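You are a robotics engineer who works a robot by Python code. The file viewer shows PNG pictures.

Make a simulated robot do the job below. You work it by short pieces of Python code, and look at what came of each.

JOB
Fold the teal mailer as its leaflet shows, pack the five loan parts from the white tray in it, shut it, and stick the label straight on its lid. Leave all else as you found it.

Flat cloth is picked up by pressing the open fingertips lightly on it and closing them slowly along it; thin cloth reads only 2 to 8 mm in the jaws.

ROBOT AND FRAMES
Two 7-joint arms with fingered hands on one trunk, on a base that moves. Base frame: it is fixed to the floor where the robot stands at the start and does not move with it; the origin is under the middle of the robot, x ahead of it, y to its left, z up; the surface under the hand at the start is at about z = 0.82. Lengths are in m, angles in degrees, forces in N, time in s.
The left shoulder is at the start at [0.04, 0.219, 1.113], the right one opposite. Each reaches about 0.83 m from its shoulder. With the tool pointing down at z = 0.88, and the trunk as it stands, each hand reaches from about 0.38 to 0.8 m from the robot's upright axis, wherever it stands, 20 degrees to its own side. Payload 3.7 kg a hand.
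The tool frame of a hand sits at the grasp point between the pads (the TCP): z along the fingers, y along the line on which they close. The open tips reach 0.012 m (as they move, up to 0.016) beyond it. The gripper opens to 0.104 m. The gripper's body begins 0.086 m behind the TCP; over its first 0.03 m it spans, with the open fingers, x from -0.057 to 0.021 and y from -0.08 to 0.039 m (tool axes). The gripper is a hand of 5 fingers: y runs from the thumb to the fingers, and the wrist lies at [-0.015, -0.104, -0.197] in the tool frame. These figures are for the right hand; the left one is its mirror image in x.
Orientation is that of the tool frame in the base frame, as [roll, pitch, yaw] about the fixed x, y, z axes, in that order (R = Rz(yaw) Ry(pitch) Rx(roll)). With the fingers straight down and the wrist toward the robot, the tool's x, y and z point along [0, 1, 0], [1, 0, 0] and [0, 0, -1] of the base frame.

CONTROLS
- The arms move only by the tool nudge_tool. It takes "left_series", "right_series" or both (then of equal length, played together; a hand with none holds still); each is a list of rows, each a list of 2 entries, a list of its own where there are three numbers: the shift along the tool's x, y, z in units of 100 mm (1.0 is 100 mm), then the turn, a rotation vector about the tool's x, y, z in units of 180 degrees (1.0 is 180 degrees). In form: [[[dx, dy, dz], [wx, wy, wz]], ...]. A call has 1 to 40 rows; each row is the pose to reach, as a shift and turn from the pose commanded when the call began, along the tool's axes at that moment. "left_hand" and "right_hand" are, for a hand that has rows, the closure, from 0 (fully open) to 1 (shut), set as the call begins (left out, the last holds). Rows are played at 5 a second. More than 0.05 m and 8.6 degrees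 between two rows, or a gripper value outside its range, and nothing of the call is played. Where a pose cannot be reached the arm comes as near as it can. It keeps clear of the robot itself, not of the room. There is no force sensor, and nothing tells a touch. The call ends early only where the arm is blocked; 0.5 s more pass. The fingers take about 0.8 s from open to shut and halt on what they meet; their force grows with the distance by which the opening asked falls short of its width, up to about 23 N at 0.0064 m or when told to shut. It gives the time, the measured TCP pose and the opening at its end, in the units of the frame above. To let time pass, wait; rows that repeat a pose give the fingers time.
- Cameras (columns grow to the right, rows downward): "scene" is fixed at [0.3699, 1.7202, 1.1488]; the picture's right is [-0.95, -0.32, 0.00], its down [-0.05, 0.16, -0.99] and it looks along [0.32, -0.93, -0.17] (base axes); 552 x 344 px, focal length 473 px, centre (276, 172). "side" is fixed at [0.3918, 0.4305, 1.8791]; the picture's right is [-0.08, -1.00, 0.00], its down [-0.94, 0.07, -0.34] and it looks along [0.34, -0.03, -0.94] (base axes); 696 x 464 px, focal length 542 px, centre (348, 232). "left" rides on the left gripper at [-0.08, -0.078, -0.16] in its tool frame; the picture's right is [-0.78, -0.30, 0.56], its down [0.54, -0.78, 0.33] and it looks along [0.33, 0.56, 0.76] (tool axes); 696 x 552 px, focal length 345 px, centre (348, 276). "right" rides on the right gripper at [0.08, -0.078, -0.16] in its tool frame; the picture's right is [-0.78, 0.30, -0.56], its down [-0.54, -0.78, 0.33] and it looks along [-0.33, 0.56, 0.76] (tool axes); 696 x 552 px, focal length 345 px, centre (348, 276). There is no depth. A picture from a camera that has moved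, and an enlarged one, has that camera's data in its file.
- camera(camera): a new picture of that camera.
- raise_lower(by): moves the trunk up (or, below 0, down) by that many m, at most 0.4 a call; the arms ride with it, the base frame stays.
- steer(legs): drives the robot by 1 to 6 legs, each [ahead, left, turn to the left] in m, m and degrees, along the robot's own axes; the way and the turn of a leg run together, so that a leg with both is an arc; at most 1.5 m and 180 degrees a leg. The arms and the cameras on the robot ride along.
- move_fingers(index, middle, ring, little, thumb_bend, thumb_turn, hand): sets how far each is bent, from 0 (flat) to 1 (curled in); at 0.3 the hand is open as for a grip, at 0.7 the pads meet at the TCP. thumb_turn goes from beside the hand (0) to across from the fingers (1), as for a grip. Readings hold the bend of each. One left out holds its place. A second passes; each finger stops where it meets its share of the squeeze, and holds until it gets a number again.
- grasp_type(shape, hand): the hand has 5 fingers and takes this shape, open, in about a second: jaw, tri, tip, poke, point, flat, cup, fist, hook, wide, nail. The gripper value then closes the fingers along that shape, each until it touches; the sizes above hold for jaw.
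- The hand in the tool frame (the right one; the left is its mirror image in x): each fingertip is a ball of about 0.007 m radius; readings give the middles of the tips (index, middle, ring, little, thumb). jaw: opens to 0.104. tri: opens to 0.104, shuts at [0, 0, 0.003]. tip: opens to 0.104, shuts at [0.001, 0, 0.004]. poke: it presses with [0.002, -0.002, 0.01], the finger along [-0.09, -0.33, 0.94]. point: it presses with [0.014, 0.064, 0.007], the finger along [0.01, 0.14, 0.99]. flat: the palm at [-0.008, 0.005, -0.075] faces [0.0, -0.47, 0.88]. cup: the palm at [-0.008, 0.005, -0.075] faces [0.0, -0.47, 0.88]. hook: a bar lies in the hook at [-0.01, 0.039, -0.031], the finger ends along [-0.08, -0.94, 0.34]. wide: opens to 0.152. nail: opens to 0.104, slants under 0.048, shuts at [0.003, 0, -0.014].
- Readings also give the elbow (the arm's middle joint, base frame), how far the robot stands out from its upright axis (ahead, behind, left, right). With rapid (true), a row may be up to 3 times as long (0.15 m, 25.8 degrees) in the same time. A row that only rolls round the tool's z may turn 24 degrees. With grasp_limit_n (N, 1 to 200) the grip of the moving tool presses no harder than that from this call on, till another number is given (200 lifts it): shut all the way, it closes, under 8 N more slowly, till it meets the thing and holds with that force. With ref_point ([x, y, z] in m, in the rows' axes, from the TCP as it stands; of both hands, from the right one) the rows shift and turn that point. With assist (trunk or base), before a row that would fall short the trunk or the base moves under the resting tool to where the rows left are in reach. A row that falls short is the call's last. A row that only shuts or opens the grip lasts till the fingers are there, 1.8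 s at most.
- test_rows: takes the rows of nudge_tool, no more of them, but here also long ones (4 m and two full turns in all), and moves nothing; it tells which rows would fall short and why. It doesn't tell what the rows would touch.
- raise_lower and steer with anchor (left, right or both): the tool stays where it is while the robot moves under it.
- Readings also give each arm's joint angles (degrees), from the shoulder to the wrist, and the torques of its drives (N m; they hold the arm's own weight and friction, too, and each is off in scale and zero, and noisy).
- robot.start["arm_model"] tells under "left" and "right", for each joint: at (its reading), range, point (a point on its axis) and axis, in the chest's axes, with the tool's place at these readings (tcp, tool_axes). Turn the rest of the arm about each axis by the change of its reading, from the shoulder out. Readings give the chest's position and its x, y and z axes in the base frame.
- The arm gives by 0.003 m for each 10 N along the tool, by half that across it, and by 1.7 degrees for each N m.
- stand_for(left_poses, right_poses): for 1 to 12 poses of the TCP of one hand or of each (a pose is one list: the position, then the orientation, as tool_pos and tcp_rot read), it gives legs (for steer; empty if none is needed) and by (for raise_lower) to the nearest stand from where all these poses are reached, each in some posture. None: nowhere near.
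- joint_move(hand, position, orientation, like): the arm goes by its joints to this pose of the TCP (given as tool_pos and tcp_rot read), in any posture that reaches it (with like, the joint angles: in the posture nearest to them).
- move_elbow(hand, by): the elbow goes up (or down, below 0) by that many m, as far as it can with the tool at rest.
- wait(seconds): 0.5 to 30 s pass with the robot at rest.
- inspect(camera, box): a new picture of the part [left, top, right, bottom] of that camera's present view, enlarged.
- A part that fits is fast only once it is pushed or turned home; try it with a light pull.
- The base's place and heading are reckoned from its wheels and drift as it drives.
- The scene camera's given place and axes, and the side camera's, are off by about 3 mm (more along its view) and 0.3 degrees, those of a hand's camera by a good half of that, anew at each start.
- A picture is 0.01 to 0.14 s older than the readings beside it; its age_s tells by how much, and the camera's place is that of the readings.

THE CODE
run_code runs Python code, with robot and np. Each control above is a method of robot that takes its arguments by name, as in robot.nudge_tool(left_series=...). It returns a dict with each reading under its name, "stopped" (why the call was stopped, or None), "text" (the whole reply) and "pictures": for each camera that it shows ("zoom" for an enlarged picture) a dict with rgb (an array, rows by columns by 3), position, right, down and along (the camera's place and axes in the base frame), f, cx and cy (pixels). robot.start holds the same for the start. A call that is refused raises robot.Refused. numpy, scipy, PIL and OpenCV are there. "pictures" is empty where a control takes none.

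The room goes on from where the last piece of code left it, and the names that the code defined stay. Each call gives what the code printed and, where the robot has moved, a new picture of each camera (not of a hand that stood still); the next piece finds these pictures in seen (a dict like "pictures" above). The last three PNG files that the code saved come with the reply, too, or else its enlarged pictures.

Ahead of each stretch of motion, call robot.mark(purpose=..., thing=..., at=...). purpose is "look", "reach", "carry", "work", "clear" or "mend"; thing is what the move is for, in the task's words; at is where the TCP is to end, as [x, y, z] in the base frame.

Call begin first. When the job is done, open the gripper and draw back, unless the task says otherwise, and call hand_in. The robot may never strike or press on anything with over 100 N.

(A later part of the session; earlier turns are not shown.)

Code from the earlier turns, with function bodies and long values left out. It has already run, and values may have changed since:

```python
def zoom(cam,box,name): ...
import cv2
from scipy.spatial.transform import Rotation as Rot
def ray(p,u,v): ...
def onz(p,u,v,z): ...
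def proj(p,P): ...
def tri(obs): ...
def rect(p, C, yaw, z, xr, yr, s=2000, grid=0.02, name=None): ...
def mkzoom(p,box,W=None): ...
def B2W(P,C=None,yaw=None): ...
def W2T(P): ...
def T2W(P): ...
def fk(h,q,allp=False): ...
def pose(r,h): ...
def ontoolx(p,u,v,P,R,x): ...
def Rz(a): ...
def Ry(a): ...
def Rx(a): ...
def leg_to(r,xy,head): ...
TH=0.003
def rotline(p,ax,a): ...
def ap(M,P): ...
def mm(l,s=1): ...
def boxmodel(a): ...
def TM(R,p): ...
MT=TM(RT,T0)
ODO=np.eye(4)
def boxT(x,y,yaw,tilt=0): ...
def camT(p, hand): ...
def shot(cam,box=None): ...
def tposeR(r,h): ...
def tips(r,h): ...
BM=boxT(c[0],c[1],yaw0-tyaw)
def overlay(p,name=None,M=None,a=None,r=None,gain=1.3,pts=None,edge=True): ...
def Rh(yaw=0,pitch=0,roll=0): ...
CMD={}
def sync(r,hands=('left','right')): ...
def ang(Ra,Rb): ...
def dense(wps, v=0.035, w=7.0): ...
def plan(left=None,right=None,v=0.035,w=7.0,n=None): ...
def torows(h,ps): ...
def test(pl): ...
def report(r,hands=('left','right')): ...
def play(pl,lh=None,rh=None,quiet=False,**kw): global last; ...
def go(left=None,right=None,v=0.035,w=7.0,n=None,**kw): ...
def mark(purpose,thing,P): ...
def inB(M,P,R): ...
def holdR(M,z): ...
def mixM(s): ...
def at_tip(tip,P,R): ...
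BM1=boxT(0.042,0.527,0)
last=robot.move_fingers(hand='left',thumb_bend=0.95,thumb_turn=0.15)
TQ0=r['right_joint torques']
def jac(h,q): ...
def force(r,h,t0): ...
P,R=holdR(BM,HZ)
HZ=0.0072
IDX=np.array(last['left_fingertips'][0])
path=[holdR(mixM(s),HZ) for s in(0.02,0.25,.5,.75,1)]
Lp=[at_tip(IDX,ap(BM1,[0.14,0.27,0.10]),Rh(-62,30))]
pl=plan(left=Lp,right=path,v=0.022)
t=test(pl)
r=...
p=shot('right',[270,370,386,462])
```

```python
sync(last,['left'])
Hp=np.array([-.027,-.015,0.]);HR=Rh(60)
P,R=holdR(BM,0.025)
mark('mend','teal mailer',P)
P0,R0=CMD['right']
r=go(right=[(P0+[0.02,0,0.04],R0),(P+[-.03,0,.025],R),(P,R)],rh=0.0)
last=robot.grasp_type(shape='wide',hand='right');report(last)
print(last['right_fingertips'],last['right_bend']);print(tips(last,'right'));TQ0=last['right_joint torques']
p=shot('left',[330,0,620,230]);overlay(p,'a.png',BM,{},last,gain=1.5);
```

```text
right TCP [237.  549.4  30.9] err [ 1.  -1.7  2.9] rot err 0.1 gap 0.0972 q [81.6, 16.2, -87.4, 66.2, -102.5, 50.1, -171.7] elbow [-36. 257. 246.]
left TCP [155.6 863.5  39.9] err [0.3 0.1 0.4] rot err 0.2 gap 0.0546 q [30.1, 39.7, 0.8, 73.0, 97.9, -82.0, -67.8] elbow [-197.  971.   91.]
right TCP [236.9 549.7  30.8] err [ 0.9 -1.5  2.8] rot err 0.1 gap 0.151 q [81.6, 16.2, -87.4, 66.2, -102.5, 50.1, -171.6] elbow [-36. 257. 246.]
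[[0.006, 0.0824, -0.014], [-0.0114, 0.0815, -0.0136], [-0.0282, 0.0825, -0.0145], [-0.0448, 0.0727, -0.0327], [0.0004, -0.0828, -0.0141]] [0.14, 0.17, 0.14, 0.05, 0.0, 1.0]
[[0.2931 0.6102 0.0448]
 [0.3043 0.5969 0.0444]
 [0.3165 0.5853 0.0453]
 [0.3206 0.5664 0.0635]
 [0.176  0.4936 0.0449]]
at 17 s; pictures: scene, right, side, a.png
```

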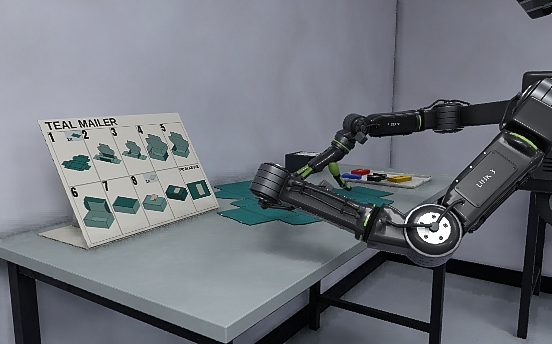

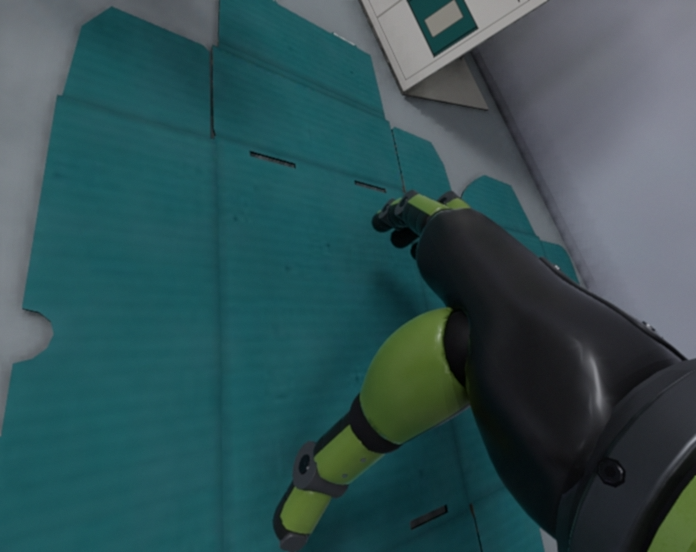

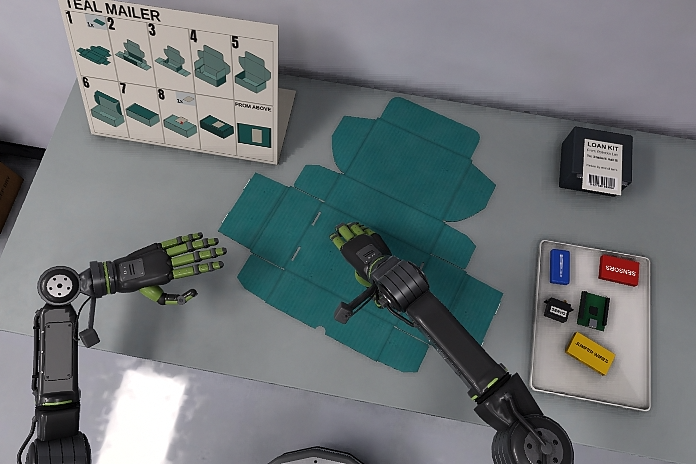

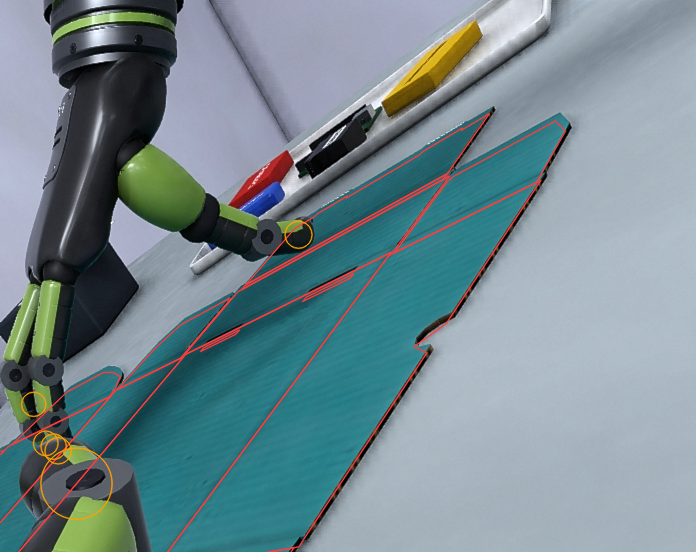

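```python
t=robot.test_rows(right_series=[[[0,0,0],[0,0,0]]],left_series=[[[0,0,0],[0,0,0]]]);print(t)
print(ap(MT,tips(last,'right')))
print(last['text'])
```

```text
{'stopped': None, 'text': 'every row is in reach\nleft fingertips at the last pose, as now bent (base frame): [[0.687, 0.64, 0.926], [0.711, 0.633, 0.93], [0.731, 0.649, 0.93], [0.746, 0.678, 0.926], [0.64, 0.69, 0.919]]\nright fingertips at the last pose, as now bent (base frame): [[0.747, 0.431, 0.864], [0.755, 0.416, 0.863], [0.763, 0.401, 0.865], [0.764, 0.383, 0.883], [0.603, 0.35, 0.863]]', 'every row is in reach': '', 'left fingertips at the last pose, as now bent (base frame)': [[0.687, 0.64, 0.926], [0.711, 0.633, 0.93], [0.731, 0.649, 0.93], [0.746, 0.678, 0.926], [0.64, 0.69, 0.919]], 'right fingertips at the last pose, as now bent (base frame)': [[0.747, 0.431, 0.864], [0.755, 0.416, 0.863], [0.763, 0.401, 0.865], [0.764, 0.383, 0.883], [0.603, 0.35, 0.863]], 'pictures': {}}
[[0.7488 0.4308 0.8648]
 [0.7562 0.415  0.8644]
 [0.7649 0.4006 0.8653]
 [0.764  0.3813 0.8835]
 [0.6054 0.3485 0.8649]]
clock: 16.9
left_tool_pos: [0.6817, 0.711, 0.8599]
left_tcp_rot: [149.9, 0.0, 13.1]
left_finger_gap: 0.0546
left_shape: fingers
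left_bend: [0.01, 0.0, 0.0, 0.03, 0.99, 0.21]
left_fingertips: [[-0.0118, 0.0941, -0.0218], [0.0105, 0.1061, -0.019], [0.033, 0.0968, -0.0235], [0.0539, 0.0732, -0.0332], [-0.0472, 0.0384, -0.0448]]
left_joint angles: [30.1, 39.7, 0.8, 73.0, 97.9, -82.0, -67.8]
left_joint torques: [11.88, 8.54, 4.07, 6.07, 1.32, 0.54, -0.12]
left_elbow: [0.3692, 0.9063, 0.9107]
right_tool_pos: [0.6788, 0.3869, 0.8508]
right_tcp_rot: [-180.0, 0.0, 117.9]
right_finger_gap: 0.151
right_shape: wide
right_bend: [0.14, 0.17, 0.14, 0.05, 0.0, 1.0]
right_fingertips: [[0.006, 0.0824, -0.014], [-0.0114, 0.0815, -0.0136], [-0.0282, 0.0825, -0.0145], [-0.0448, 0.0727, -0.0327], [0.0004, -0.0828, -0.0141]]
right_joint angles: [81.6, 16.2, -87.4, 66.2, -102.5, 50.1, -171.6]
right_joint torques: [18.06, 0.62, 6.93, -0.84, 0.04, -0.84, -0.17]
right_elbow: [0.3394, 0.1751, 1.0663]
trunk travel left (down, up): [-0.35, 0.121]
robot x, y, heading: [0.0824, 0.5474, -15.5]
stands out: [0.713, 0.374, 0.552, 0.355]
chest position: [0.0847, 0.5487, 1.1116]
chest axes: [[0.9632, -0.2688, -0.0025], [0.2688, 0.9632, -0.0015], [0.0028, 0.0007, 1.0]]
at 17 s; pictures: scene, side
```

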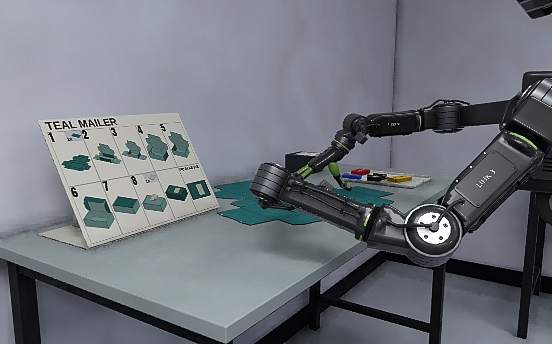

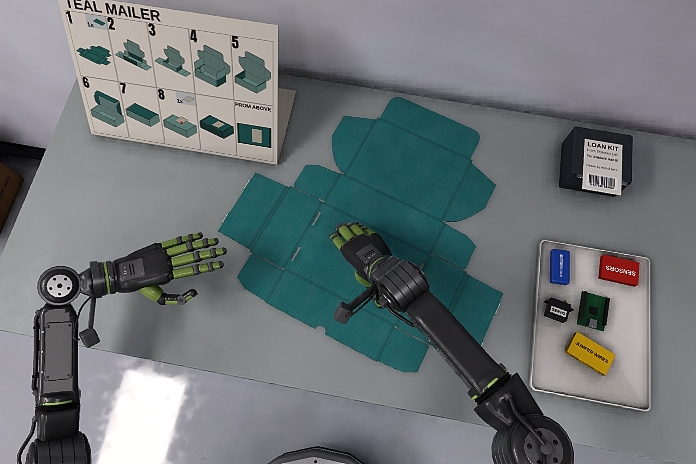

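```python
KEY='%s fingertips at the last pose, as now bent (base frame)'
def getcmd(hands=('left','right')):
    sh=np.array([[2.0013,0.0031,0.0017],[-2.0047,0.0074,0.0052],[0.0026,2.0058,0.0083],[0.0069,-2.0012,0.0038],[0.0091,0.0044,2.0066],[0.0055,0.0097,-2.0021]])
    obs={h:[] for h in hands}
    for s in sh:
        t=robot.test_rows(**{h+'_series':[[s.tolist(),[0,0,0]]] for h in hands})
        for h in hands: obs[h].append(np.array(t[KEY%h]))
    for h in hands:
        ft=np.array(last[h+'_fingertips']);A=np.concatenate([ft+s*0.1 for s in sh]);Bq=np.concatenate(obs[h])
        R,_=Rot.align_vectors(Bq-Bq.mean(0),A-A.mean(0));R=R.as_matrix();P=Bq.mean(0)-R@A.mean(0)
        res=np.abs(A@R.T+P-Bq).max()
        M=np.linalg.inv(MT)@np.linalg.inv(ODO);new=(ap(M,P),M[:3,:3]@R)
        print(h,'aim-record',((new[0]-CMD[h][0])*1e3).round(1),'%.2f deg'%ang(new[1],CMD[h][1]),'res %.4f'%res)
        if res<0.003: CMD[h]=new
getcmd();report(last)
HZ=-0.0138+0.007-0.004
path=[holdR(BM,HZ)]+[holdR(mixM(s),HZ) for s in(0.02,0.25,.5,.75,1)]+[holdR(boxT(0.042,0.527,0,t),HZ) for t in (10,20)]
test(plan(right=path));
```

```text
left aim-record [1.4 0.5 1.1] 0.05 deg res 0.0009
right aim-record [-0.9 -1.   1.5] 0.06 deg res 0.0017
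left TCP [155.6 863.5  39.9] err [-1.1 -0.4 -0.7] rot err 0.2 gap 0.0546 q [30.1, 39.7, 0.8, 73.0, 97.9, -82.0, -67.8] elbow [-197.  971.   91.]
right TCP [236.9 549.7  30.8] err [ 1.8 -0.5  1.3] rot err 0.1 gap 0.151 q [81.6, 16.2, -87.4, 66.2, -102.5, 50.1, -171.6] elbow [-36. 257. 246.]
every row is in reach
right fingertips at the last pose, as now bent (base frame): [[0.504, 0.472, 0.843], [0.515, 0.46, 0.847], [0.526, 0.448, 0.854], [0.525, 0.432, 0.874], [0.395, 0.35, 0.816]]
at 17 s; pictures: scene, side
```

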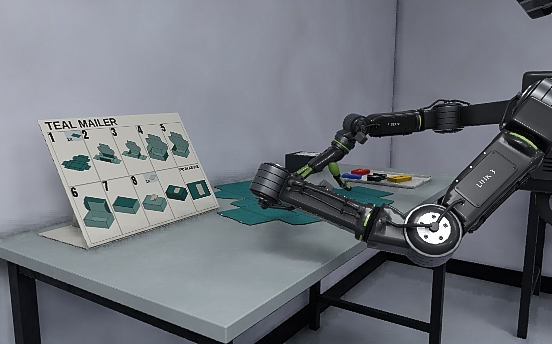

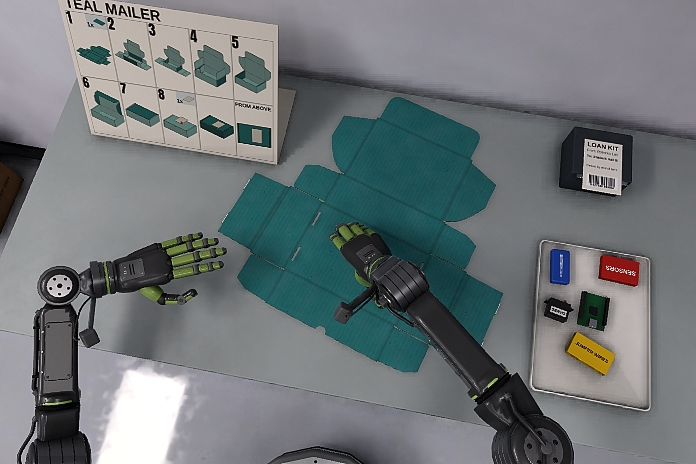

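```python
HZ=-0.0138+0.007-0.0053
path=[holdR(BM,HZ+0.008),holdR(BM,HZ)+(0.006,),holdR(mixM(0.015),HZ)+(0.005,),holdR(mixM(0.15),HZ)+(0.015,)]
mark('carry','teal mailer',holdR(BM1,HZ)[0])
r=go(right=path)
print(r['right_fingertips'],r['right_bend']);print(tips(r,'right'));print(r['right_joint torques'],force(r,'right',TQ0))
getcmd(['right'])
ps=shot('side',[170,100,540,400]);overlay(ps,'a.png',mixM(0.15),{},last);
```

```text
right TCP [204.  544.8  -5.8] err [ 1.4 -0.4  3.3] rot err 0.6 gap 0.1517 q [80.0, 20.7, -92.8, 75.0, -105.4, 44.5, -167.2] elbow [-46. 235. 239.]
[[0.0059, 0.0833, -0.0138], [-0.0104, 0.0851, -0.0142], [-0.0274, 0.0828, -0.0168], [-0.0446, 0.0763, -0.0356], [-0.0003, -0.0842, -0.0159]] [0.14, 0.15, 0.13, 0.01, 0.0, 1.0]
[[0.2581 0.6083 0.0089]
 [0.2709 0.5982 0.0093]
 [0.2814 0.5846 0.0119]
 [0.289  0.5678 0.0307]
 [0.1451 0.4844 0.0092]]
[13.19, 0.52, 4.57, -0.31, 0.36, 0.07, -0.16] [ 2.5 -0.1  6.8]
right aim-record [ 0.2 -0.3  0.2] 0.12 deg res 0.0009
at 19 s; pictures: scene, right, side, a.png
```

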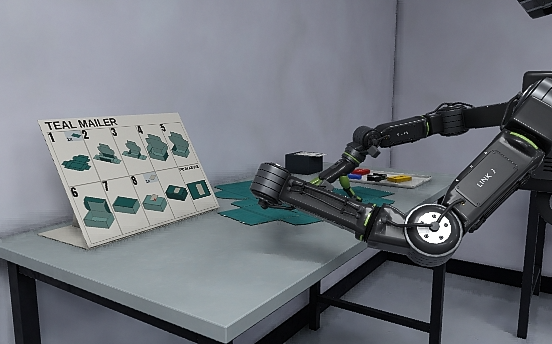

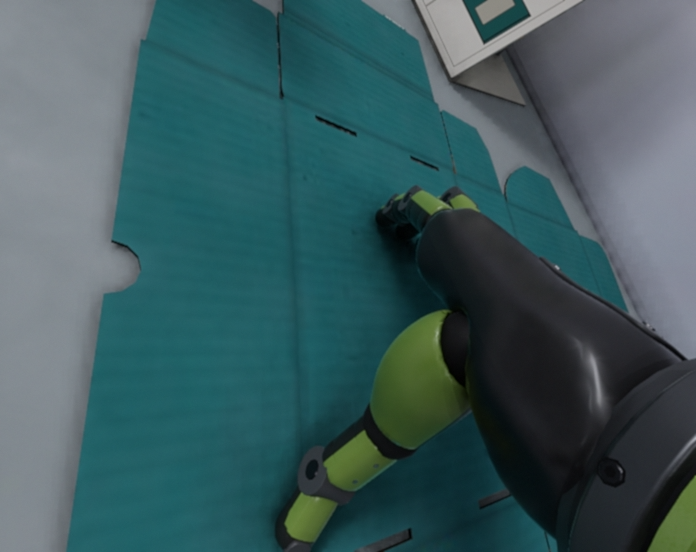

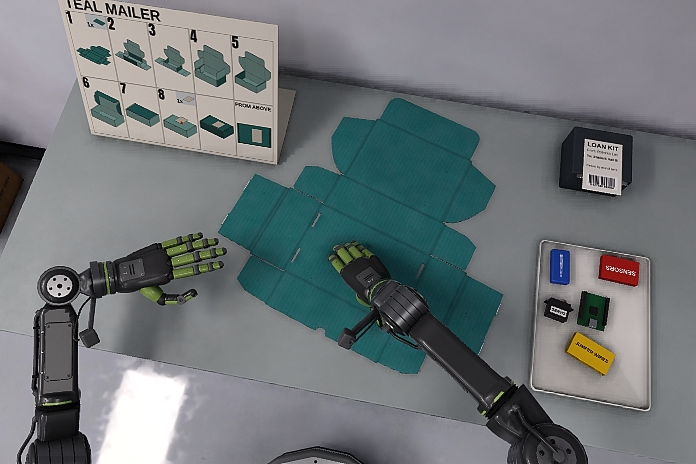

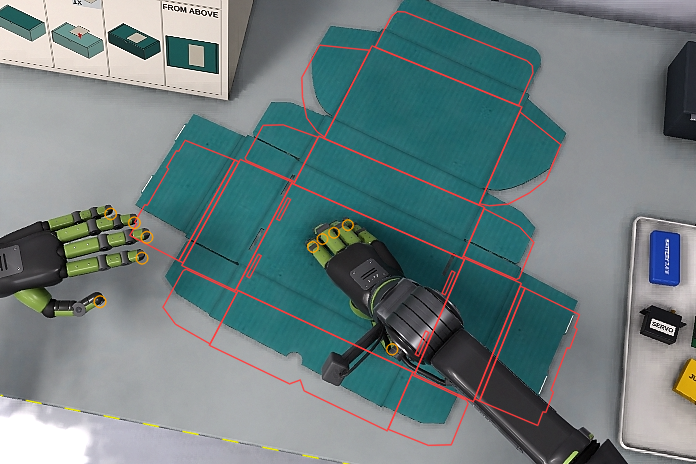

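```python
from scipy.optimize import least_squares
from scipy import ndimage as ndi
def tealness(p):
    im=cv2.GaussianBlur(p['rgb'].astype(np.float32),(0,0),0.8)
    return (np.minimum(im[...,1],im[...,2])-im[...,0])/(im.sum(-1)/3+10)
def fitflat(p,x0,panels=None,a=None):
    m=tealness(p)>0.3
    sd=ndi.distance_transform_edt(~m)-ndi.distance_transform_edt(m);sd=sd-0.5*np.sign(sd)
    segs=[((-79,211.5),(-76,287)),((79,211.5),(76,287)),((-76,287),(-59,287)),((76,287),(59,287)),((-28,287),(28,287))]
    if panels=='all': segs+=[((-88,200),(-142,200)),((88,200),(142,200)),((-160,15),(-160,123)),((232,184),(290,184)),((393,0),(393,90)),((290,184),(313,115))]
    X=np.concatenate([np.linspace(mm([a_],s)[0],mm([b_],s)[0],14)[1:-1] for a_,b_ in segs for s in(1,-1)])
    def f(x):
        uv=proj(p,ap(boxT(*x),X))-0.5
        return ndi.map_coordinates(sd,[uv[:,1],uv[:,0]],order=1,mode='constant',cval=10)
    x=np.array(x0,float)
    for fs in (6,2,0.8): x=least_squares(f,x,loss='cauchy',f_scale=fs,x_scale=[.001,.001,.3],diff_step=None).x
    print('fit',x,'median res',np.median(np.abs(f(x))).round(2));return x
bx=fitflat(ps,[0.262,0.557,-17],'all');BM=boxT(*bx)
overlay(ps,'a.png',BM,{},last)
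MIDL=np.array(last['left_fingertips'][1]);MIDR=np.array([-0.0114,0.0815,-0.0136])
def mixM(s):
    return boxT(bx[0]+(0.042-bx[0])*s,bx[1]+(0.527-bx[1])*s,bx[2]*(1-s))
def hookL(M,x,z): return at_tip(MIDL,ap(M,[x,0.228,z-TH]),Rh(-8,-10))
def hookR(M,x,z): return at_tip(MIDR,ap(M,[x,-0.238,z-TH]),M[:3,:3]@Rh(2,-6))
Ls=[hookL(BM,0.06,0.07),hookL(BM,0.091,0.022)]
Rs=[(CMD['right'][0]+[0,-0.005,0.03],CMD['right'][1]),hookR(BM,0.085,0.05),hookR(BM,0.091,0.022)]
pl=plan(left=Ls,right=Rs);test(pl)
test(plan(left=Ls+[hookL(BM,0.091,0.004)]+[hookL(mixM(s),0.0845,0.004) for s in(0,.25,.5,.75,1)],right=Rs+[hookR(BM,0.091,0.004)]+[hookR(mixM(s),0.084,0.004) for s in(0,.25,.5,.75,1)]));
```

```text
fit [  0.2628   0.5571 -16.8682] median res 0.3
every row is in reach
left fingertips at the last pose, as now bent (base frame): [[0.884, 0.517, 0.846], [0.903, 0.532, 0.842], [0.905, 0.557, 0.848], [0.893, 0.585, 0.861], [0.825, 0.505, 0.879]]
right fingertips at the last pose, as now bent (base frame): [[0.667, 0.152, 0.842], [0.661, 0.136, 0.842], [0.651, 0.122, 0.845], [0.638, 0.11, 0.865], [0.52, 0.229, 0.861]]
every row is in reach
left fingertips at the last pose, as now bent (base frame): [[0.606, 0.598, 0.828], [0.625, 0.613, 0.824], [0.627, 0.638, 0.831], [0.615, 0.666, 0.844], [0.547, 0.586, 0.861]]
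right fingertips at the last pose, as now bent (base frame): [[0.51, 0.181, 0.824], [0.508, 0.164, 0.824], [0.502, 0.147, 0.827], [0.494, 0.132, 0.847], [0.347, 0.212, 0.843]]
at 19 s; pictures: scene, side, a.png
```

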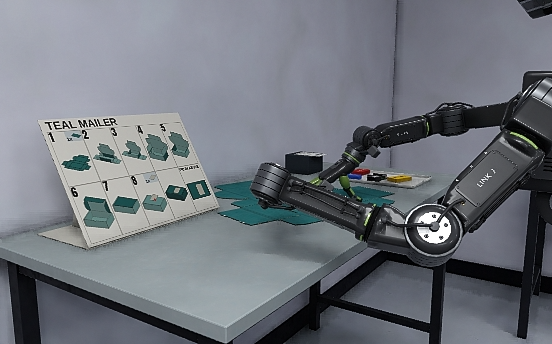

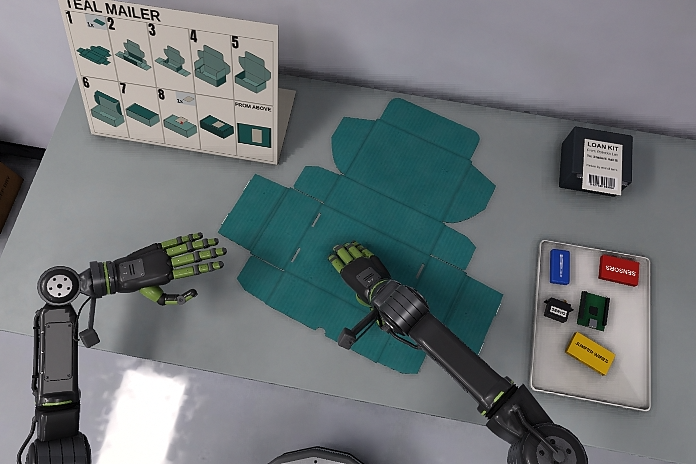

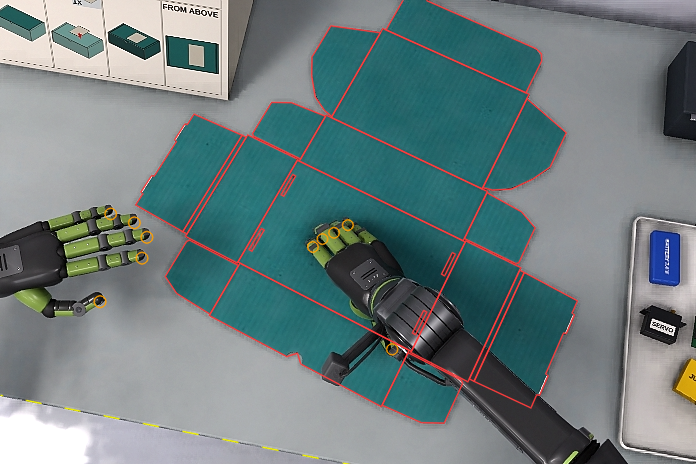

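```python
def hookL(M,x,z): return at_tip(MIDL,ap(M,[x,0.234,z-TH]),Rh(-8,-10,-3))
Ls=[hookL(BM,0.05,0.07),hookL(BM,0.091,0.020)]
Rs=[(CMD['right'][0]+[0,-0.005,0.03],CMD['right'][1]),hookR(BM,0.085,0.05),hookR(BM,0.091,0.020)]
mark('mend','teal mailer',Ls[-1][0])
r=go(left=Ls,right=Rs)
Bi=np.linalg.inv(BM)
print(ap(Bi,tips(r,'left')));print(ap(Bi,tips(r,'right')))
p=shot('left',[220,120,452,304]);overlay(p,'a.png',BM,{},last,gain=1.5)
p=shot('right',[280,130,512,314]);overlay(p,'b.png',BM,{},last,gain=1.5);
```

```text
left TCP [308.3 758.   20.4] err [-1.2 -0.2  0.1] rot err 0.3 gap 0.0546 q [68.0, 14.5, -34.1, 41.3, 38.8, -74.4, 3.8] elbow [-44. 836. 192.]
right TCP [204.1 334.   15.1] err [ 0.1 -1.1  0.1] rot err 0.2 gap 0.1513 q [84.7, 40.3, -94.6, 88.7, -123.6, 69.3, -109.2] elbow [-95. 140. 271.]
[[0.0823 0.21   0.0228]
 [0.0898 0.2336 0.0167]
 [0.0778 0.2547 0.0216]
 [0.0531 0.2725 0.0342]
 [0.0384 0.1695 0.0577]]
[[ 0.0926 -0.2218  0.0174]
 [ 0.0927 -0.2387  0.017 ]
 [ 0.0935 -0.2551  0.0204]
 [ 0.0895 -0.2725  0.0397]
 [-0.0724 -0.2331  0.0353]]
at 22 s; pictures: scene, right, left, side, a.png, b.png
```

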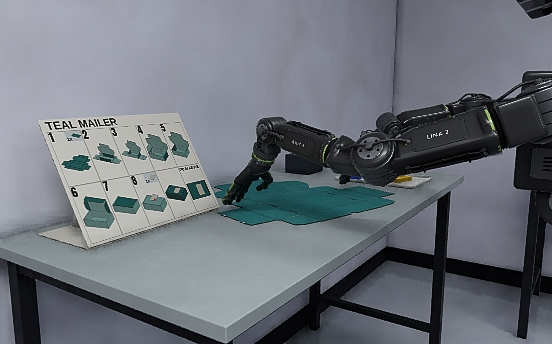

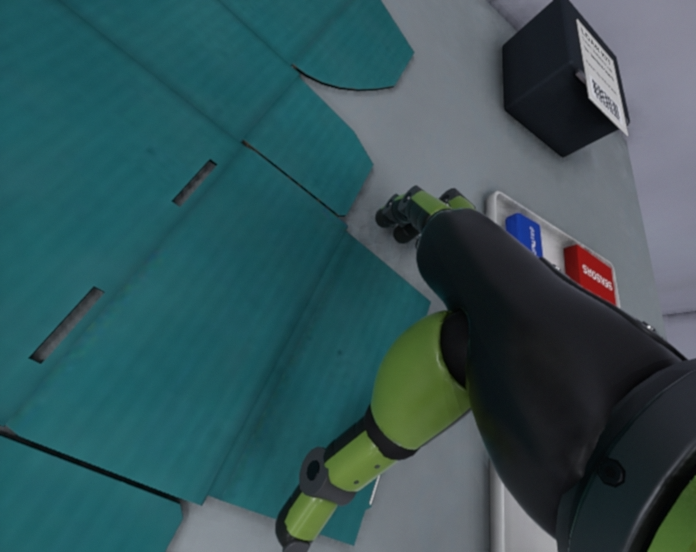

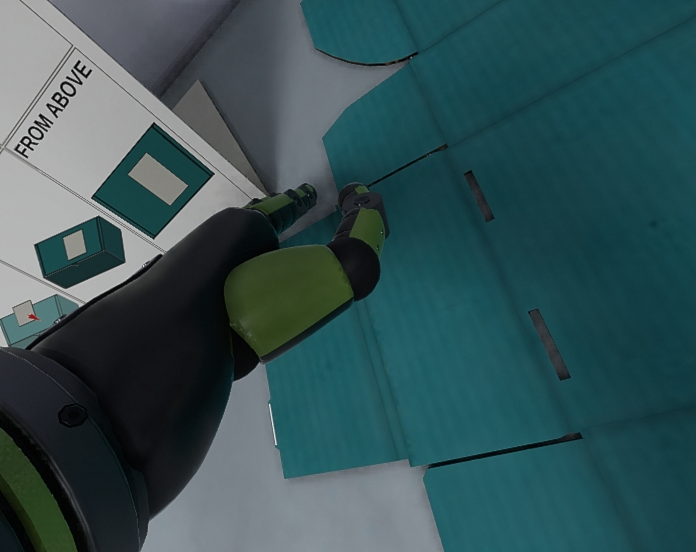

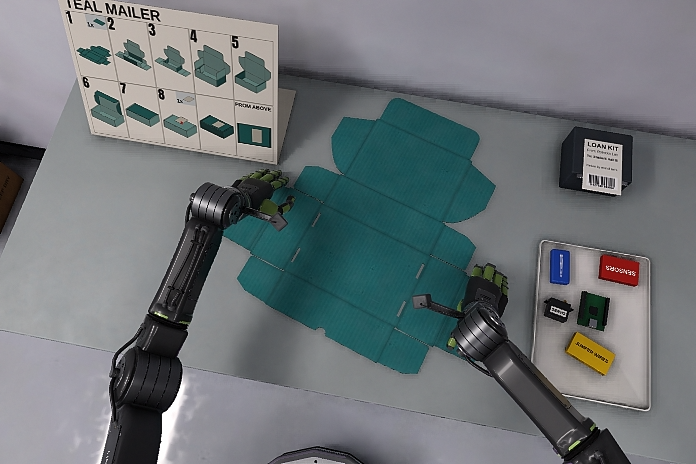

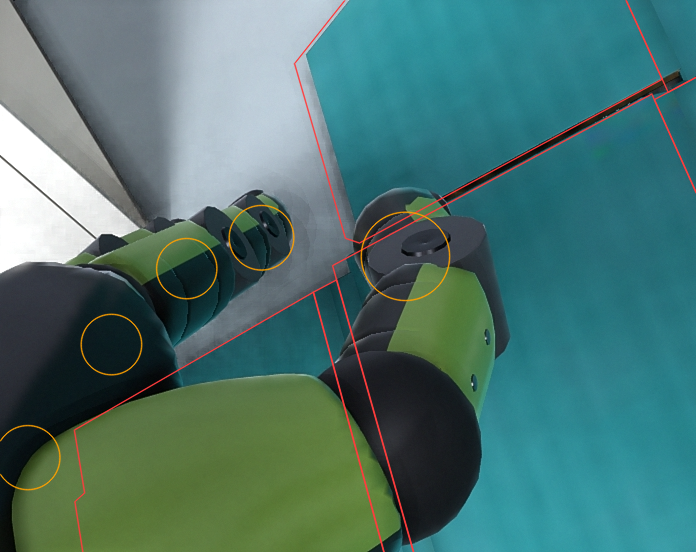

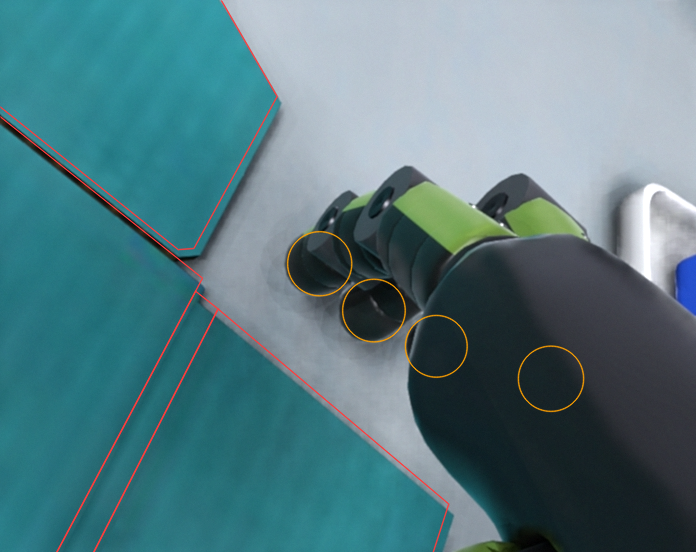

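```python
zz=0.0042
Ls=[hookL(BM,0.091,zz)+(0.012,),hookL(BM,0.0845,zz)+(0.006,)]+[hookL(mixM(s),0.0845,zz)+(0.018,) for s in(0.1,.2)]
Rs=[hookR(BM,0.091,zz)+(0.012,),hookR(BM,0.083,zz)+(0.006,)]+[hookR(mixM(s),0.083,zz)+(0.009,) for s in(0.1,.2)]
mark('carry','teal mailer',hookL(mixM(1),0.0845,zz)[0])
r=go(left=Ls,right=Rs)
print(tips(r,'left'));print(tips(r,'right'))
ps=shot('side',[170,100,540,420])
exp=np.array([bx[0]+(0.042-bx[0])*.2,bx[1]+(0.527-bx[1])*.2,bx[2]*.8]);b2=fitflat(ps,exp,'all');print(exp)
if abs(b2[0]-exp[0])<0.005 and abs(b2[2]-exp[2])<1.2 and abs(b2[1]-exp[1])<0.008:
    ss=(.4,.6,.8,1)
    r=go(left=[hookL(mixM(s),0.0845,zz) for s in ss],right=[hookR(mixM(s),0.083,zz) for s in ss],v=0.024)
    ps=shot('side',[170,170,540,464]);b2=fitflat(ps,[0.042,0.527,0],'all')
overlay(ps,'a.png',boxT(*b2),{},last);
```

```text
left TCP [248.  764.3   4.3] err [ 0.8  1.8 -0.2] rot err 0.2 gap 0.0545 q [54.4, 23.2, -32.3, 68.9, 38.6, -82.3, 13.2] elbow [-89. 882. 136.]
right TCP [165.1 328.7   1.6] err [-0.2  0.9  2.4] rot err 0.7 gap 0.1512 q [82.9, 46.3, -95.7, 98.7, -127.2, 68.0, -107.2] elbow [-116.  110.  262.]
[[0.3422 0.7405 0.0102]
 [0.359  0.7608 0.0055]
 [0.3509 0.7845 0.0091]
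 [0.3322 0.8087 0.0216]
 [0.2882 0.7144 0.0448]]
[[0.2488 0.3179 0.0077]
 [0.2458 0.3018 0.0072]
 [0.242  0.2853 0.0106]
 [0.234  0.2693 0.0298]
 [0.0855 0.3447 0.0241]]
fit [  0.2238   0.5541 -13.7105] median res 0.4
[  0.2186   0.5511 -13.4945]
at 24 s; pictures: scene, right, left, side, a.png
```

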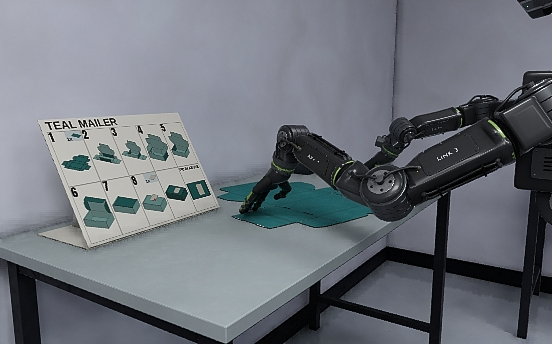

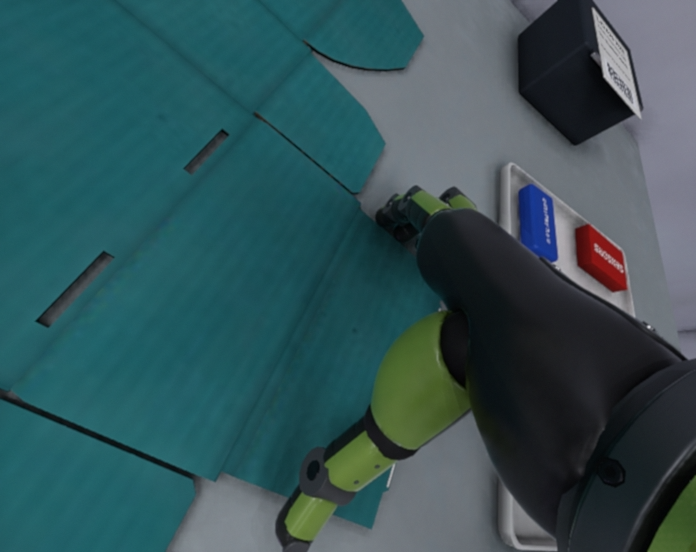

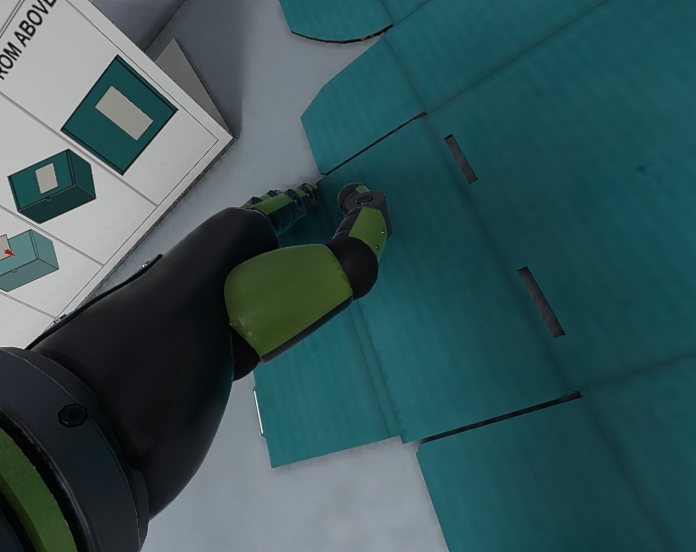

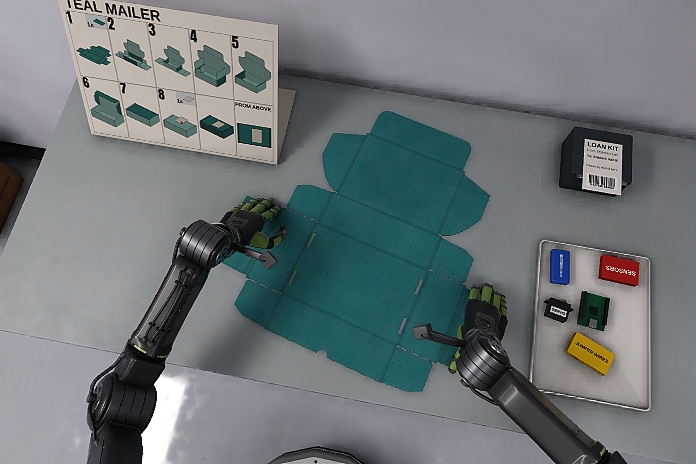

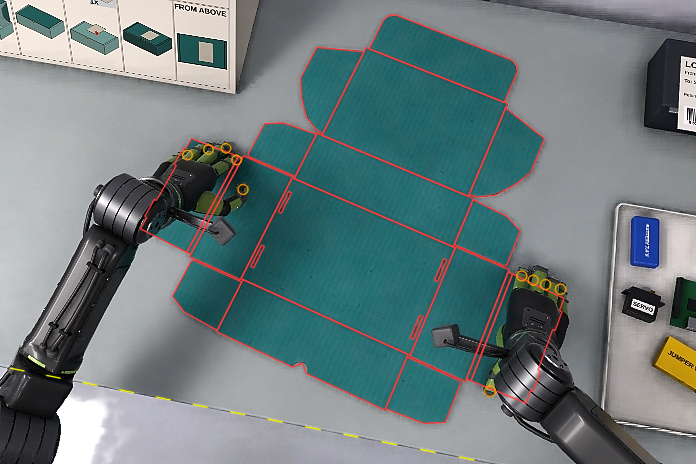

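```python
ss=(.4,.6,.8,1)
r=go(left=[hookL(mixM(s),0.0845-0.006*min(1,s*1.5-.3),zz) for s in ss],right=[hookR(mixM(s),0.083-0.004*min(1,s*1.5-.3),zz) for s in ss],v=0.024)
print(tips(r,'left'));print(tips(r,'right'))
ps=shot('side',[170,170,540,464]);b2=fitflat(ps,[0.042,0.53,0],'all')
overlay(ps,'a.png',boxT(*b2),{},last);
```

```text
left TCP [ 11.3 763.4   3.6] err [-0.9 -1.2 -0.9] rot err 0.2 gap 0.0548 q [20.9, 45.4, -22.8, 129.4, 42.6, -95.2, 37.9] elbow [-237.  989.   85.]
right TCP [ 39.5 296.8   0.2] err [ 1.4 -0.7  1. ] rot err 1.1 gap 0.1519 q [82.1, 67.6, -99.4, 126.2, -132.7, 63.5, -112.6] elbow [-210.   41.  271.]
[[0.1055 0.7395 0.0097]
 [0.1219 0.7598 0.0055]
 [0.1154 0.7833 0.0088]
 [0.0956 0.8077 0.0211]
 [0.0514 0.7134 0.0441]]
[[ 0.1233  0.3065  0.008 ]
 [ 0.1241  0.2872  0.007 ]
 [ 0.1245  0.2726  0.0099]
 [ 0.1212  0.2551  0.0305]
 [-0.0417  0.294   0.0223]]
fit [0.0417 0.5337 0.1528] median res 0.7
at 27 s; pictures: scene, right, left, side, a.png
```

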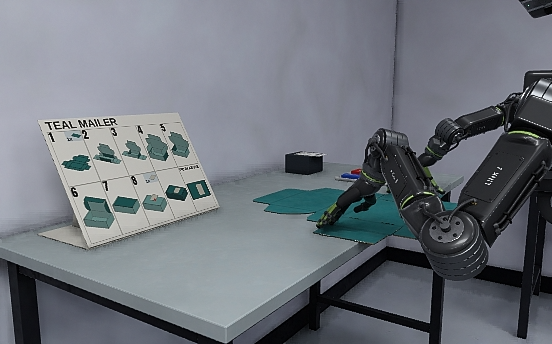

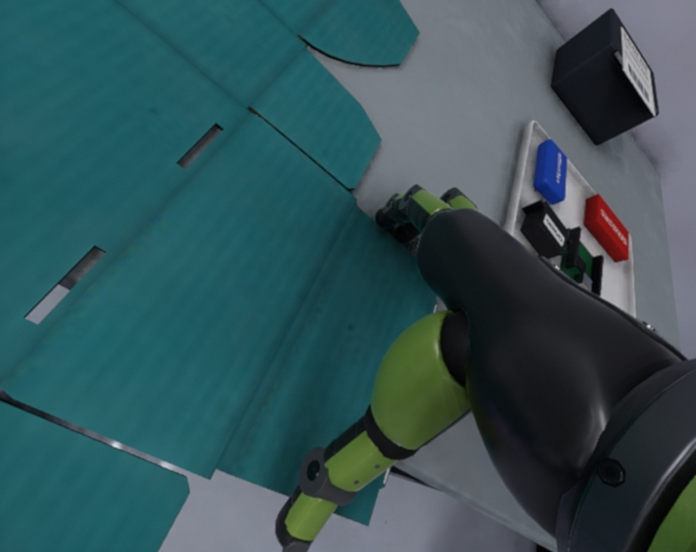

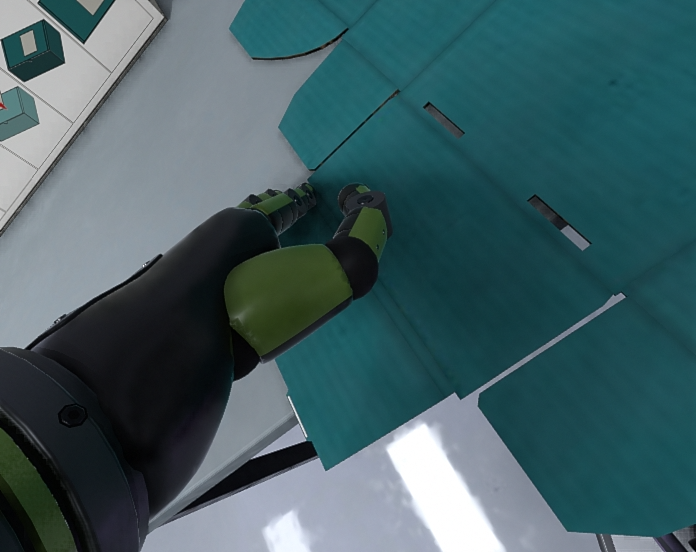

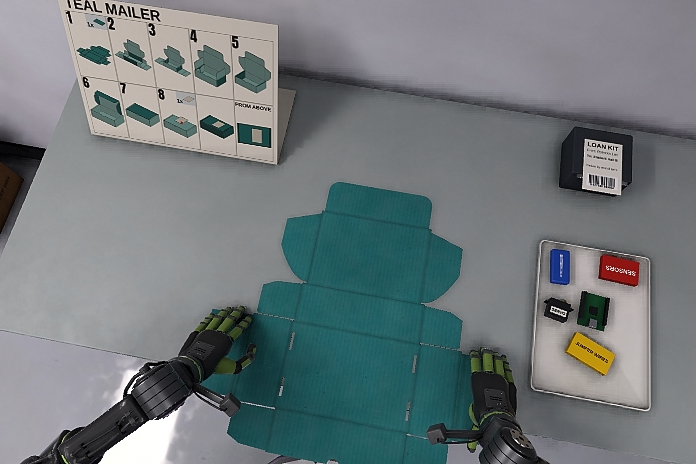

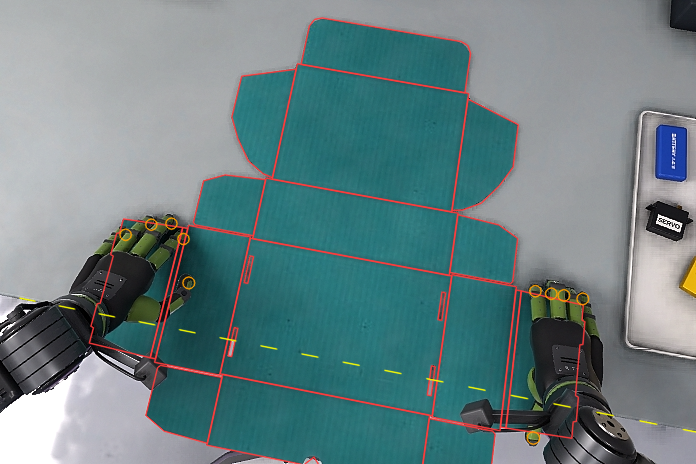

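```python
bx=b2.copy();BM=boxT(*bx)
getcmd()
IDX=np.array([-0.0116,0.0935,-0.021])
Hp=np.array([-.028,-.015,0.]);HR=Rh(60);HZ=-0.0138+0.007-0.0045
PL0,RL0=CMD['left'];PR0,RR0=CMD['right']
Ls=[(PL0+[0.006,0.003,0.03],RL0),at_tip(IDX,ap(BM,[0.155,0.24,0.085]),Rh(-70,30))]
Rs=[(PR0+[0.005,0.01,0.035],RR0),holdR(BM,0.025),holdR(BM,HZ+0.008)+(0.02,),holdR(BM,HZ)+(0.006,)]
pl=plan(left=Ls,right=Rs);t=test(pl)
if 'short' not in t['text']:
    mark('reach','teal mailer',Rs[-1][0])
    r=play(pl);print(ap(np.linalg.inv(BM),tips(r,'right')))
    tl=[holdR(boxT(*bx,t),HZ) for t in (6,12,18)]
    mark('work','teal mailer',tl[-1][0])
    r=go(right=tl,w=4)
    print(ap(np.linalg.inv(boxT(*bx,18)),tips(r,'right')))
    p=shot('left',[180,0,640,365]);overlay(p,'a.png',boxT(*bx,18),{},last,gain=1.4)
```

```text
left aim-record [-0.2  0.2 -0. ] 0.03 deg res 0.0014
right aim-record [ 0.  -0.2 -0. ] 0.06 deg res 0.0014
every row is in reach
left fingertips at the last pose, as now bent (base frame): [[0.697, 0.614, 0.908], [0.72, 0.604, 0.916], [0.742, 0.616, 0.913], [0.761, 0.644, 0.908], [0.658, 0.67, 0.902]]
right fingertips at the last pose, as now bent (base frame): [[0.51, 0.478, 0.827], [0.522, 0.465, 0.826], [0.534, 0.454, 0.829], [0.542, 0.438, 0.849], [0.397, 0.356, 0.827]]
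left TCP [184.1 845.3  25.2] err [1.2 0.9 2.1] rot err 0.2 gap 0.0546 q [42.4, 37.3, -11.0, 55.8, 101.3, -85.9, -79.0] elbow [-150.  954.  117.]
right TCP [ 15.1 521.2  -5.4] err [1.3 2.6 2.9] rot err 0.7 gap 0.1521 q [81.6, 39.6, -100.6, 119.2, -121.7, 45.1, -150.5] elbow [-92. 142. 248.]
[[ 0.0093  0.0613  0.0062]
 [ 0.0249  0.0553  0.0071]
 [ 0.0384  0.0453  0.0094]
 [ 0.0504  0.0316  0.0295]
 [-0.0688 -0.0854  0.0051]]
right TCP [ 16.  520.3  -0.5] err [0.2 1.7 3.8] rot err 0.6 gap 0.1521 q [74.5, 41.1, -99.8, 128.7, -153.2, 52.6, -139.1] elbow [-103.  133.  224.]
[[ 0.0091  0.0609  0.0053]
 [ 0.0247  0.0549  0.0061]
 [ 0.0383  0.0451  0.0083]
 [ 0.0506  0.0317  0.0285]
 [-0.0682 -0.0863  0.0074]]
at 32 s; pictures: scene, right, left, side, a.png
```

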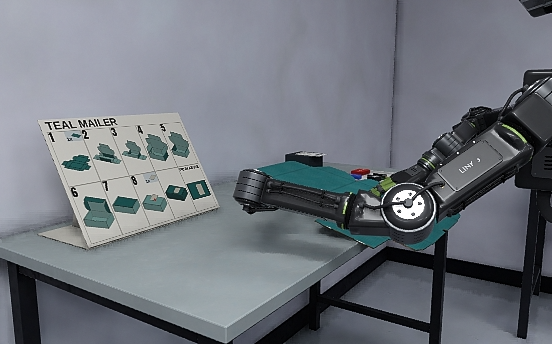

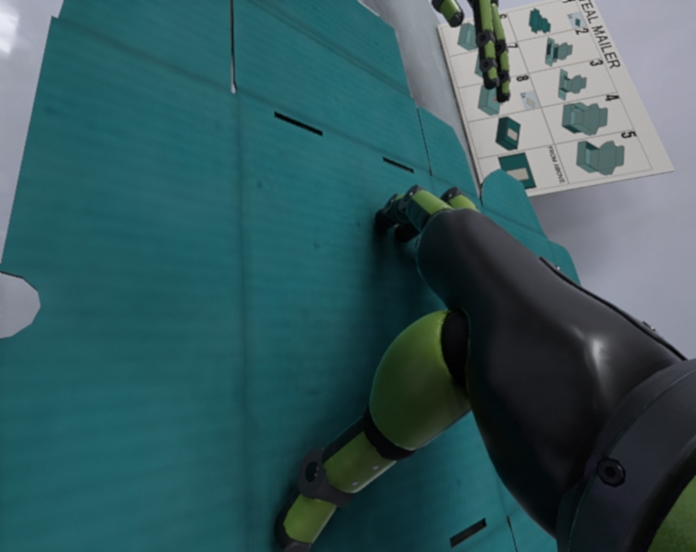

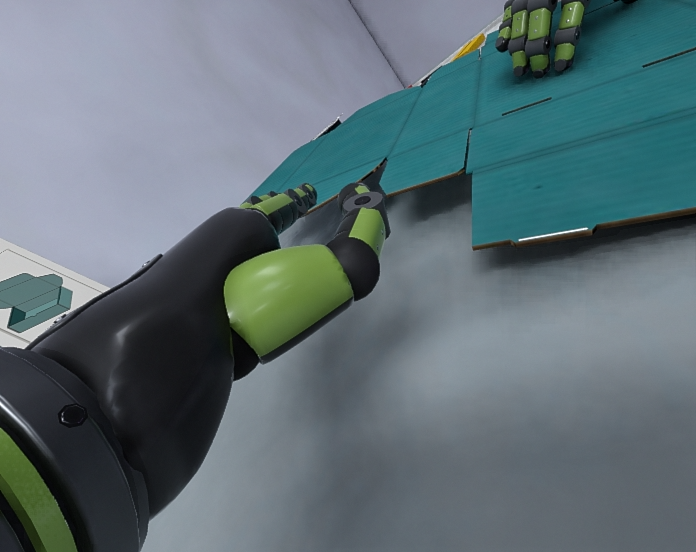

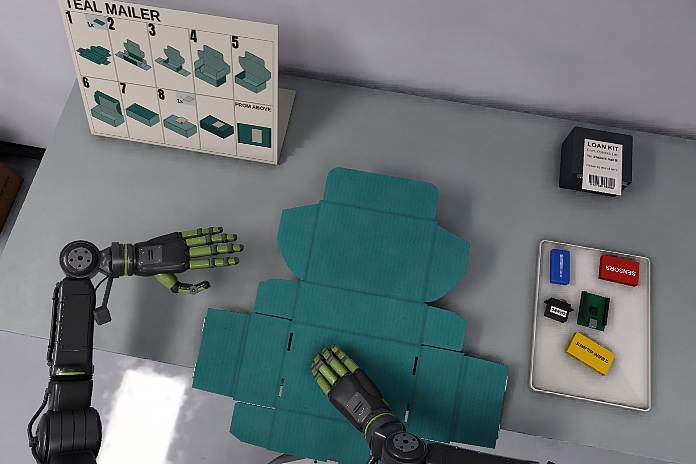

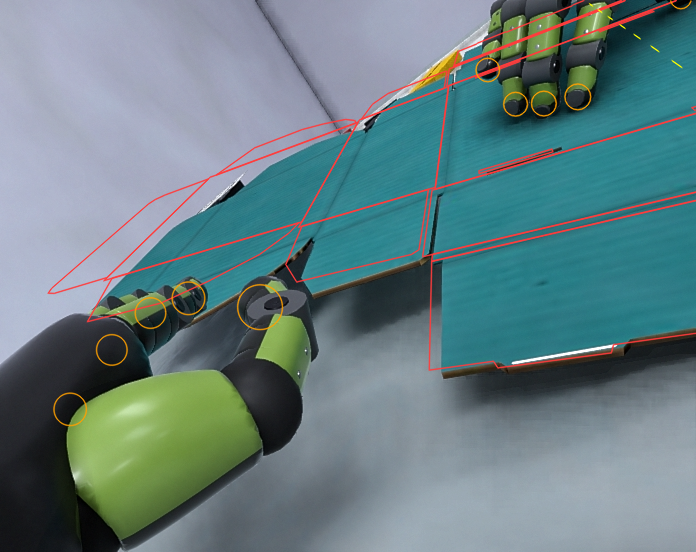

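```python
def fitpts(obs,st,free,verbose=True):
    # st: dict x,y,yaw,tilt + angles ; obs: (panel,(X,Y) mm,pic,u,v)
    def mk(v):
        s=dict(st);s.update(dict(zip(free,v)));return s
    def f(v):
        s=mk(v);M=stM(s);P=boxmodel(s);out=[]
        for pan,xy,p,u,w in obs:
            X=ap(M@P[pan][0],np.array([xy[0],xy[1],xy[2] if len(xy)>2 else 0])/1e3);d=(X-p['position'])@p['along'];out+=list((proj(p,X)-[u,w])*d/p['f']*1e3)
        return np.array(out)
    res=least_squares(f,[st.get(k,0.) for k in free],x_scale=[.001 if k in('x','y') else 1 for k in free],loss='soft_l1',f_scale=2)
    s=mk(res.x)
    if verbose: print({k:round(float(s[k]),4 if k in('x','y') else 1) for k in free},'res mm',f(res.x).round(1).tolist())
    return s
def stM(s): return boxT(s['x'],s['y'],s['yaw'],s.get('tilt',0))
def sdmap(p):
    m=tealness(p)>0.3
    sd=ndi.distance_transform_edt(~m)-ndi.distance_transform_edt(m);return sd-0.5*np.sign(sd)
FREE={'tuck':[((393,-90),(393,90))]+[((325,s*110),(378,s*110)) for s in(1,-1)],'front':[((-160,s*15),(-160,s*120)) for s in(1,-1)]}
for n,s in(('L',1),('R',-1)):
    FREE['d'+n]=[((232,s*184),(290,s*184)),((290,s*184),(313,s*115))]
    FREE['eB'+n]=[((88,s*200),(142,s*200)),((142,s*200),(154.5,s*175))];FREE['eF'+n]=[((-88,s*200),(-142,s*200)),((-142,s*200),(-154.5,s*175)),((-154.5,s*175),(-158,s*123))]
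    FREE['i'+n]=[((-79,s*211.5),(-76,s*287)),((79,s*211.5),(76,s*287)),((-76,s*287),(-59,s*287)),((76,s*287),(59,s*287)),((-28,s*287),(28,s*287))]
def fitsil(pics,st,free,panels=None,scales=(8,3,1)):
    sds=[sdmap(p) for p in pics];panels=panels or list(FREE)
    X={k:np.concatenate([np.linspace(mm([a])[0],mm([b])[0],10)[1:-1] for a,b in FREE[k]]) for k in panels}
    def mk(v):
        s=dict(st);s.update(dict(zip(free,v)));return s
    def f(v):
        s=mk(v);M=stM(s);P=boxmodel(s);W=np.concatenate([ap(M@P[k][0],X[k]) for k in panels]);out=[]
        for p,sd in zip(pics,sds):
            uv=proj(p,W)-0.5;out.append(ndi.map_coordinates(sd,[uv[:,1],uv[:,0]],order=1,mode='constant',cval=20))
        return np.concatenate(out)
    v=np.array([st.get(k,0.) for k in free],float)
    for fs in scales: v=least_squares(f,v,loss='cauchy',f_scale=fs,x_scale=[.001 if k in('x','y') else .5 for k in free]).x
    s=mk(v);print({k:round(float(s[k]),4 if k in('x','y') else 1) for k in free},'inliers',(np.abs(f(v))<2).sum());return s
ST=dict(x=bx[0],y=bx[1],yaw=bx[2],tilt=18,B=-4,lid=-3)
ps=shot('side',[170,150,540,464]);pc=shot('scene',[235,140,465,260])
ST=fitsil([ps,pc],ST,['x','y','yaw','tilt','B','lid'])
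overlay(ps,'a.png',stM(ST),ST,last);overlay(pc,'b.png',stM(ST),ST,last)
P=boxmodel(ST)
for k,xy in(('eBL',(142,200)),('dL',(180,152)),('dL',(232,184)),('back',(160,123)),('iL',(76,287)),('tuck',(393,0))): print(k,xy,(ap(stM(ST)@P[k][0],mm([xy])[0])*1e3).round(0))
```

```text
{'x': 0.0397, 'y': 0.534, 'yaw': 0.0, 'tilt': 15.2, 'B': -0.4, 'lid': -3.3} inliers 340
eBL (142, 200) [175. 734.  50.]
dL (180, 152) [212. 686.  58.]
dL (232, 184) [263. 718.  68.]
back (160, 123) [192. 657.  54.]
iL (76, 287) [111. 821.  33.]
tuck (393, 0) [421. 534. 100.]
at 32 s; pictures: a.png, b.png
```

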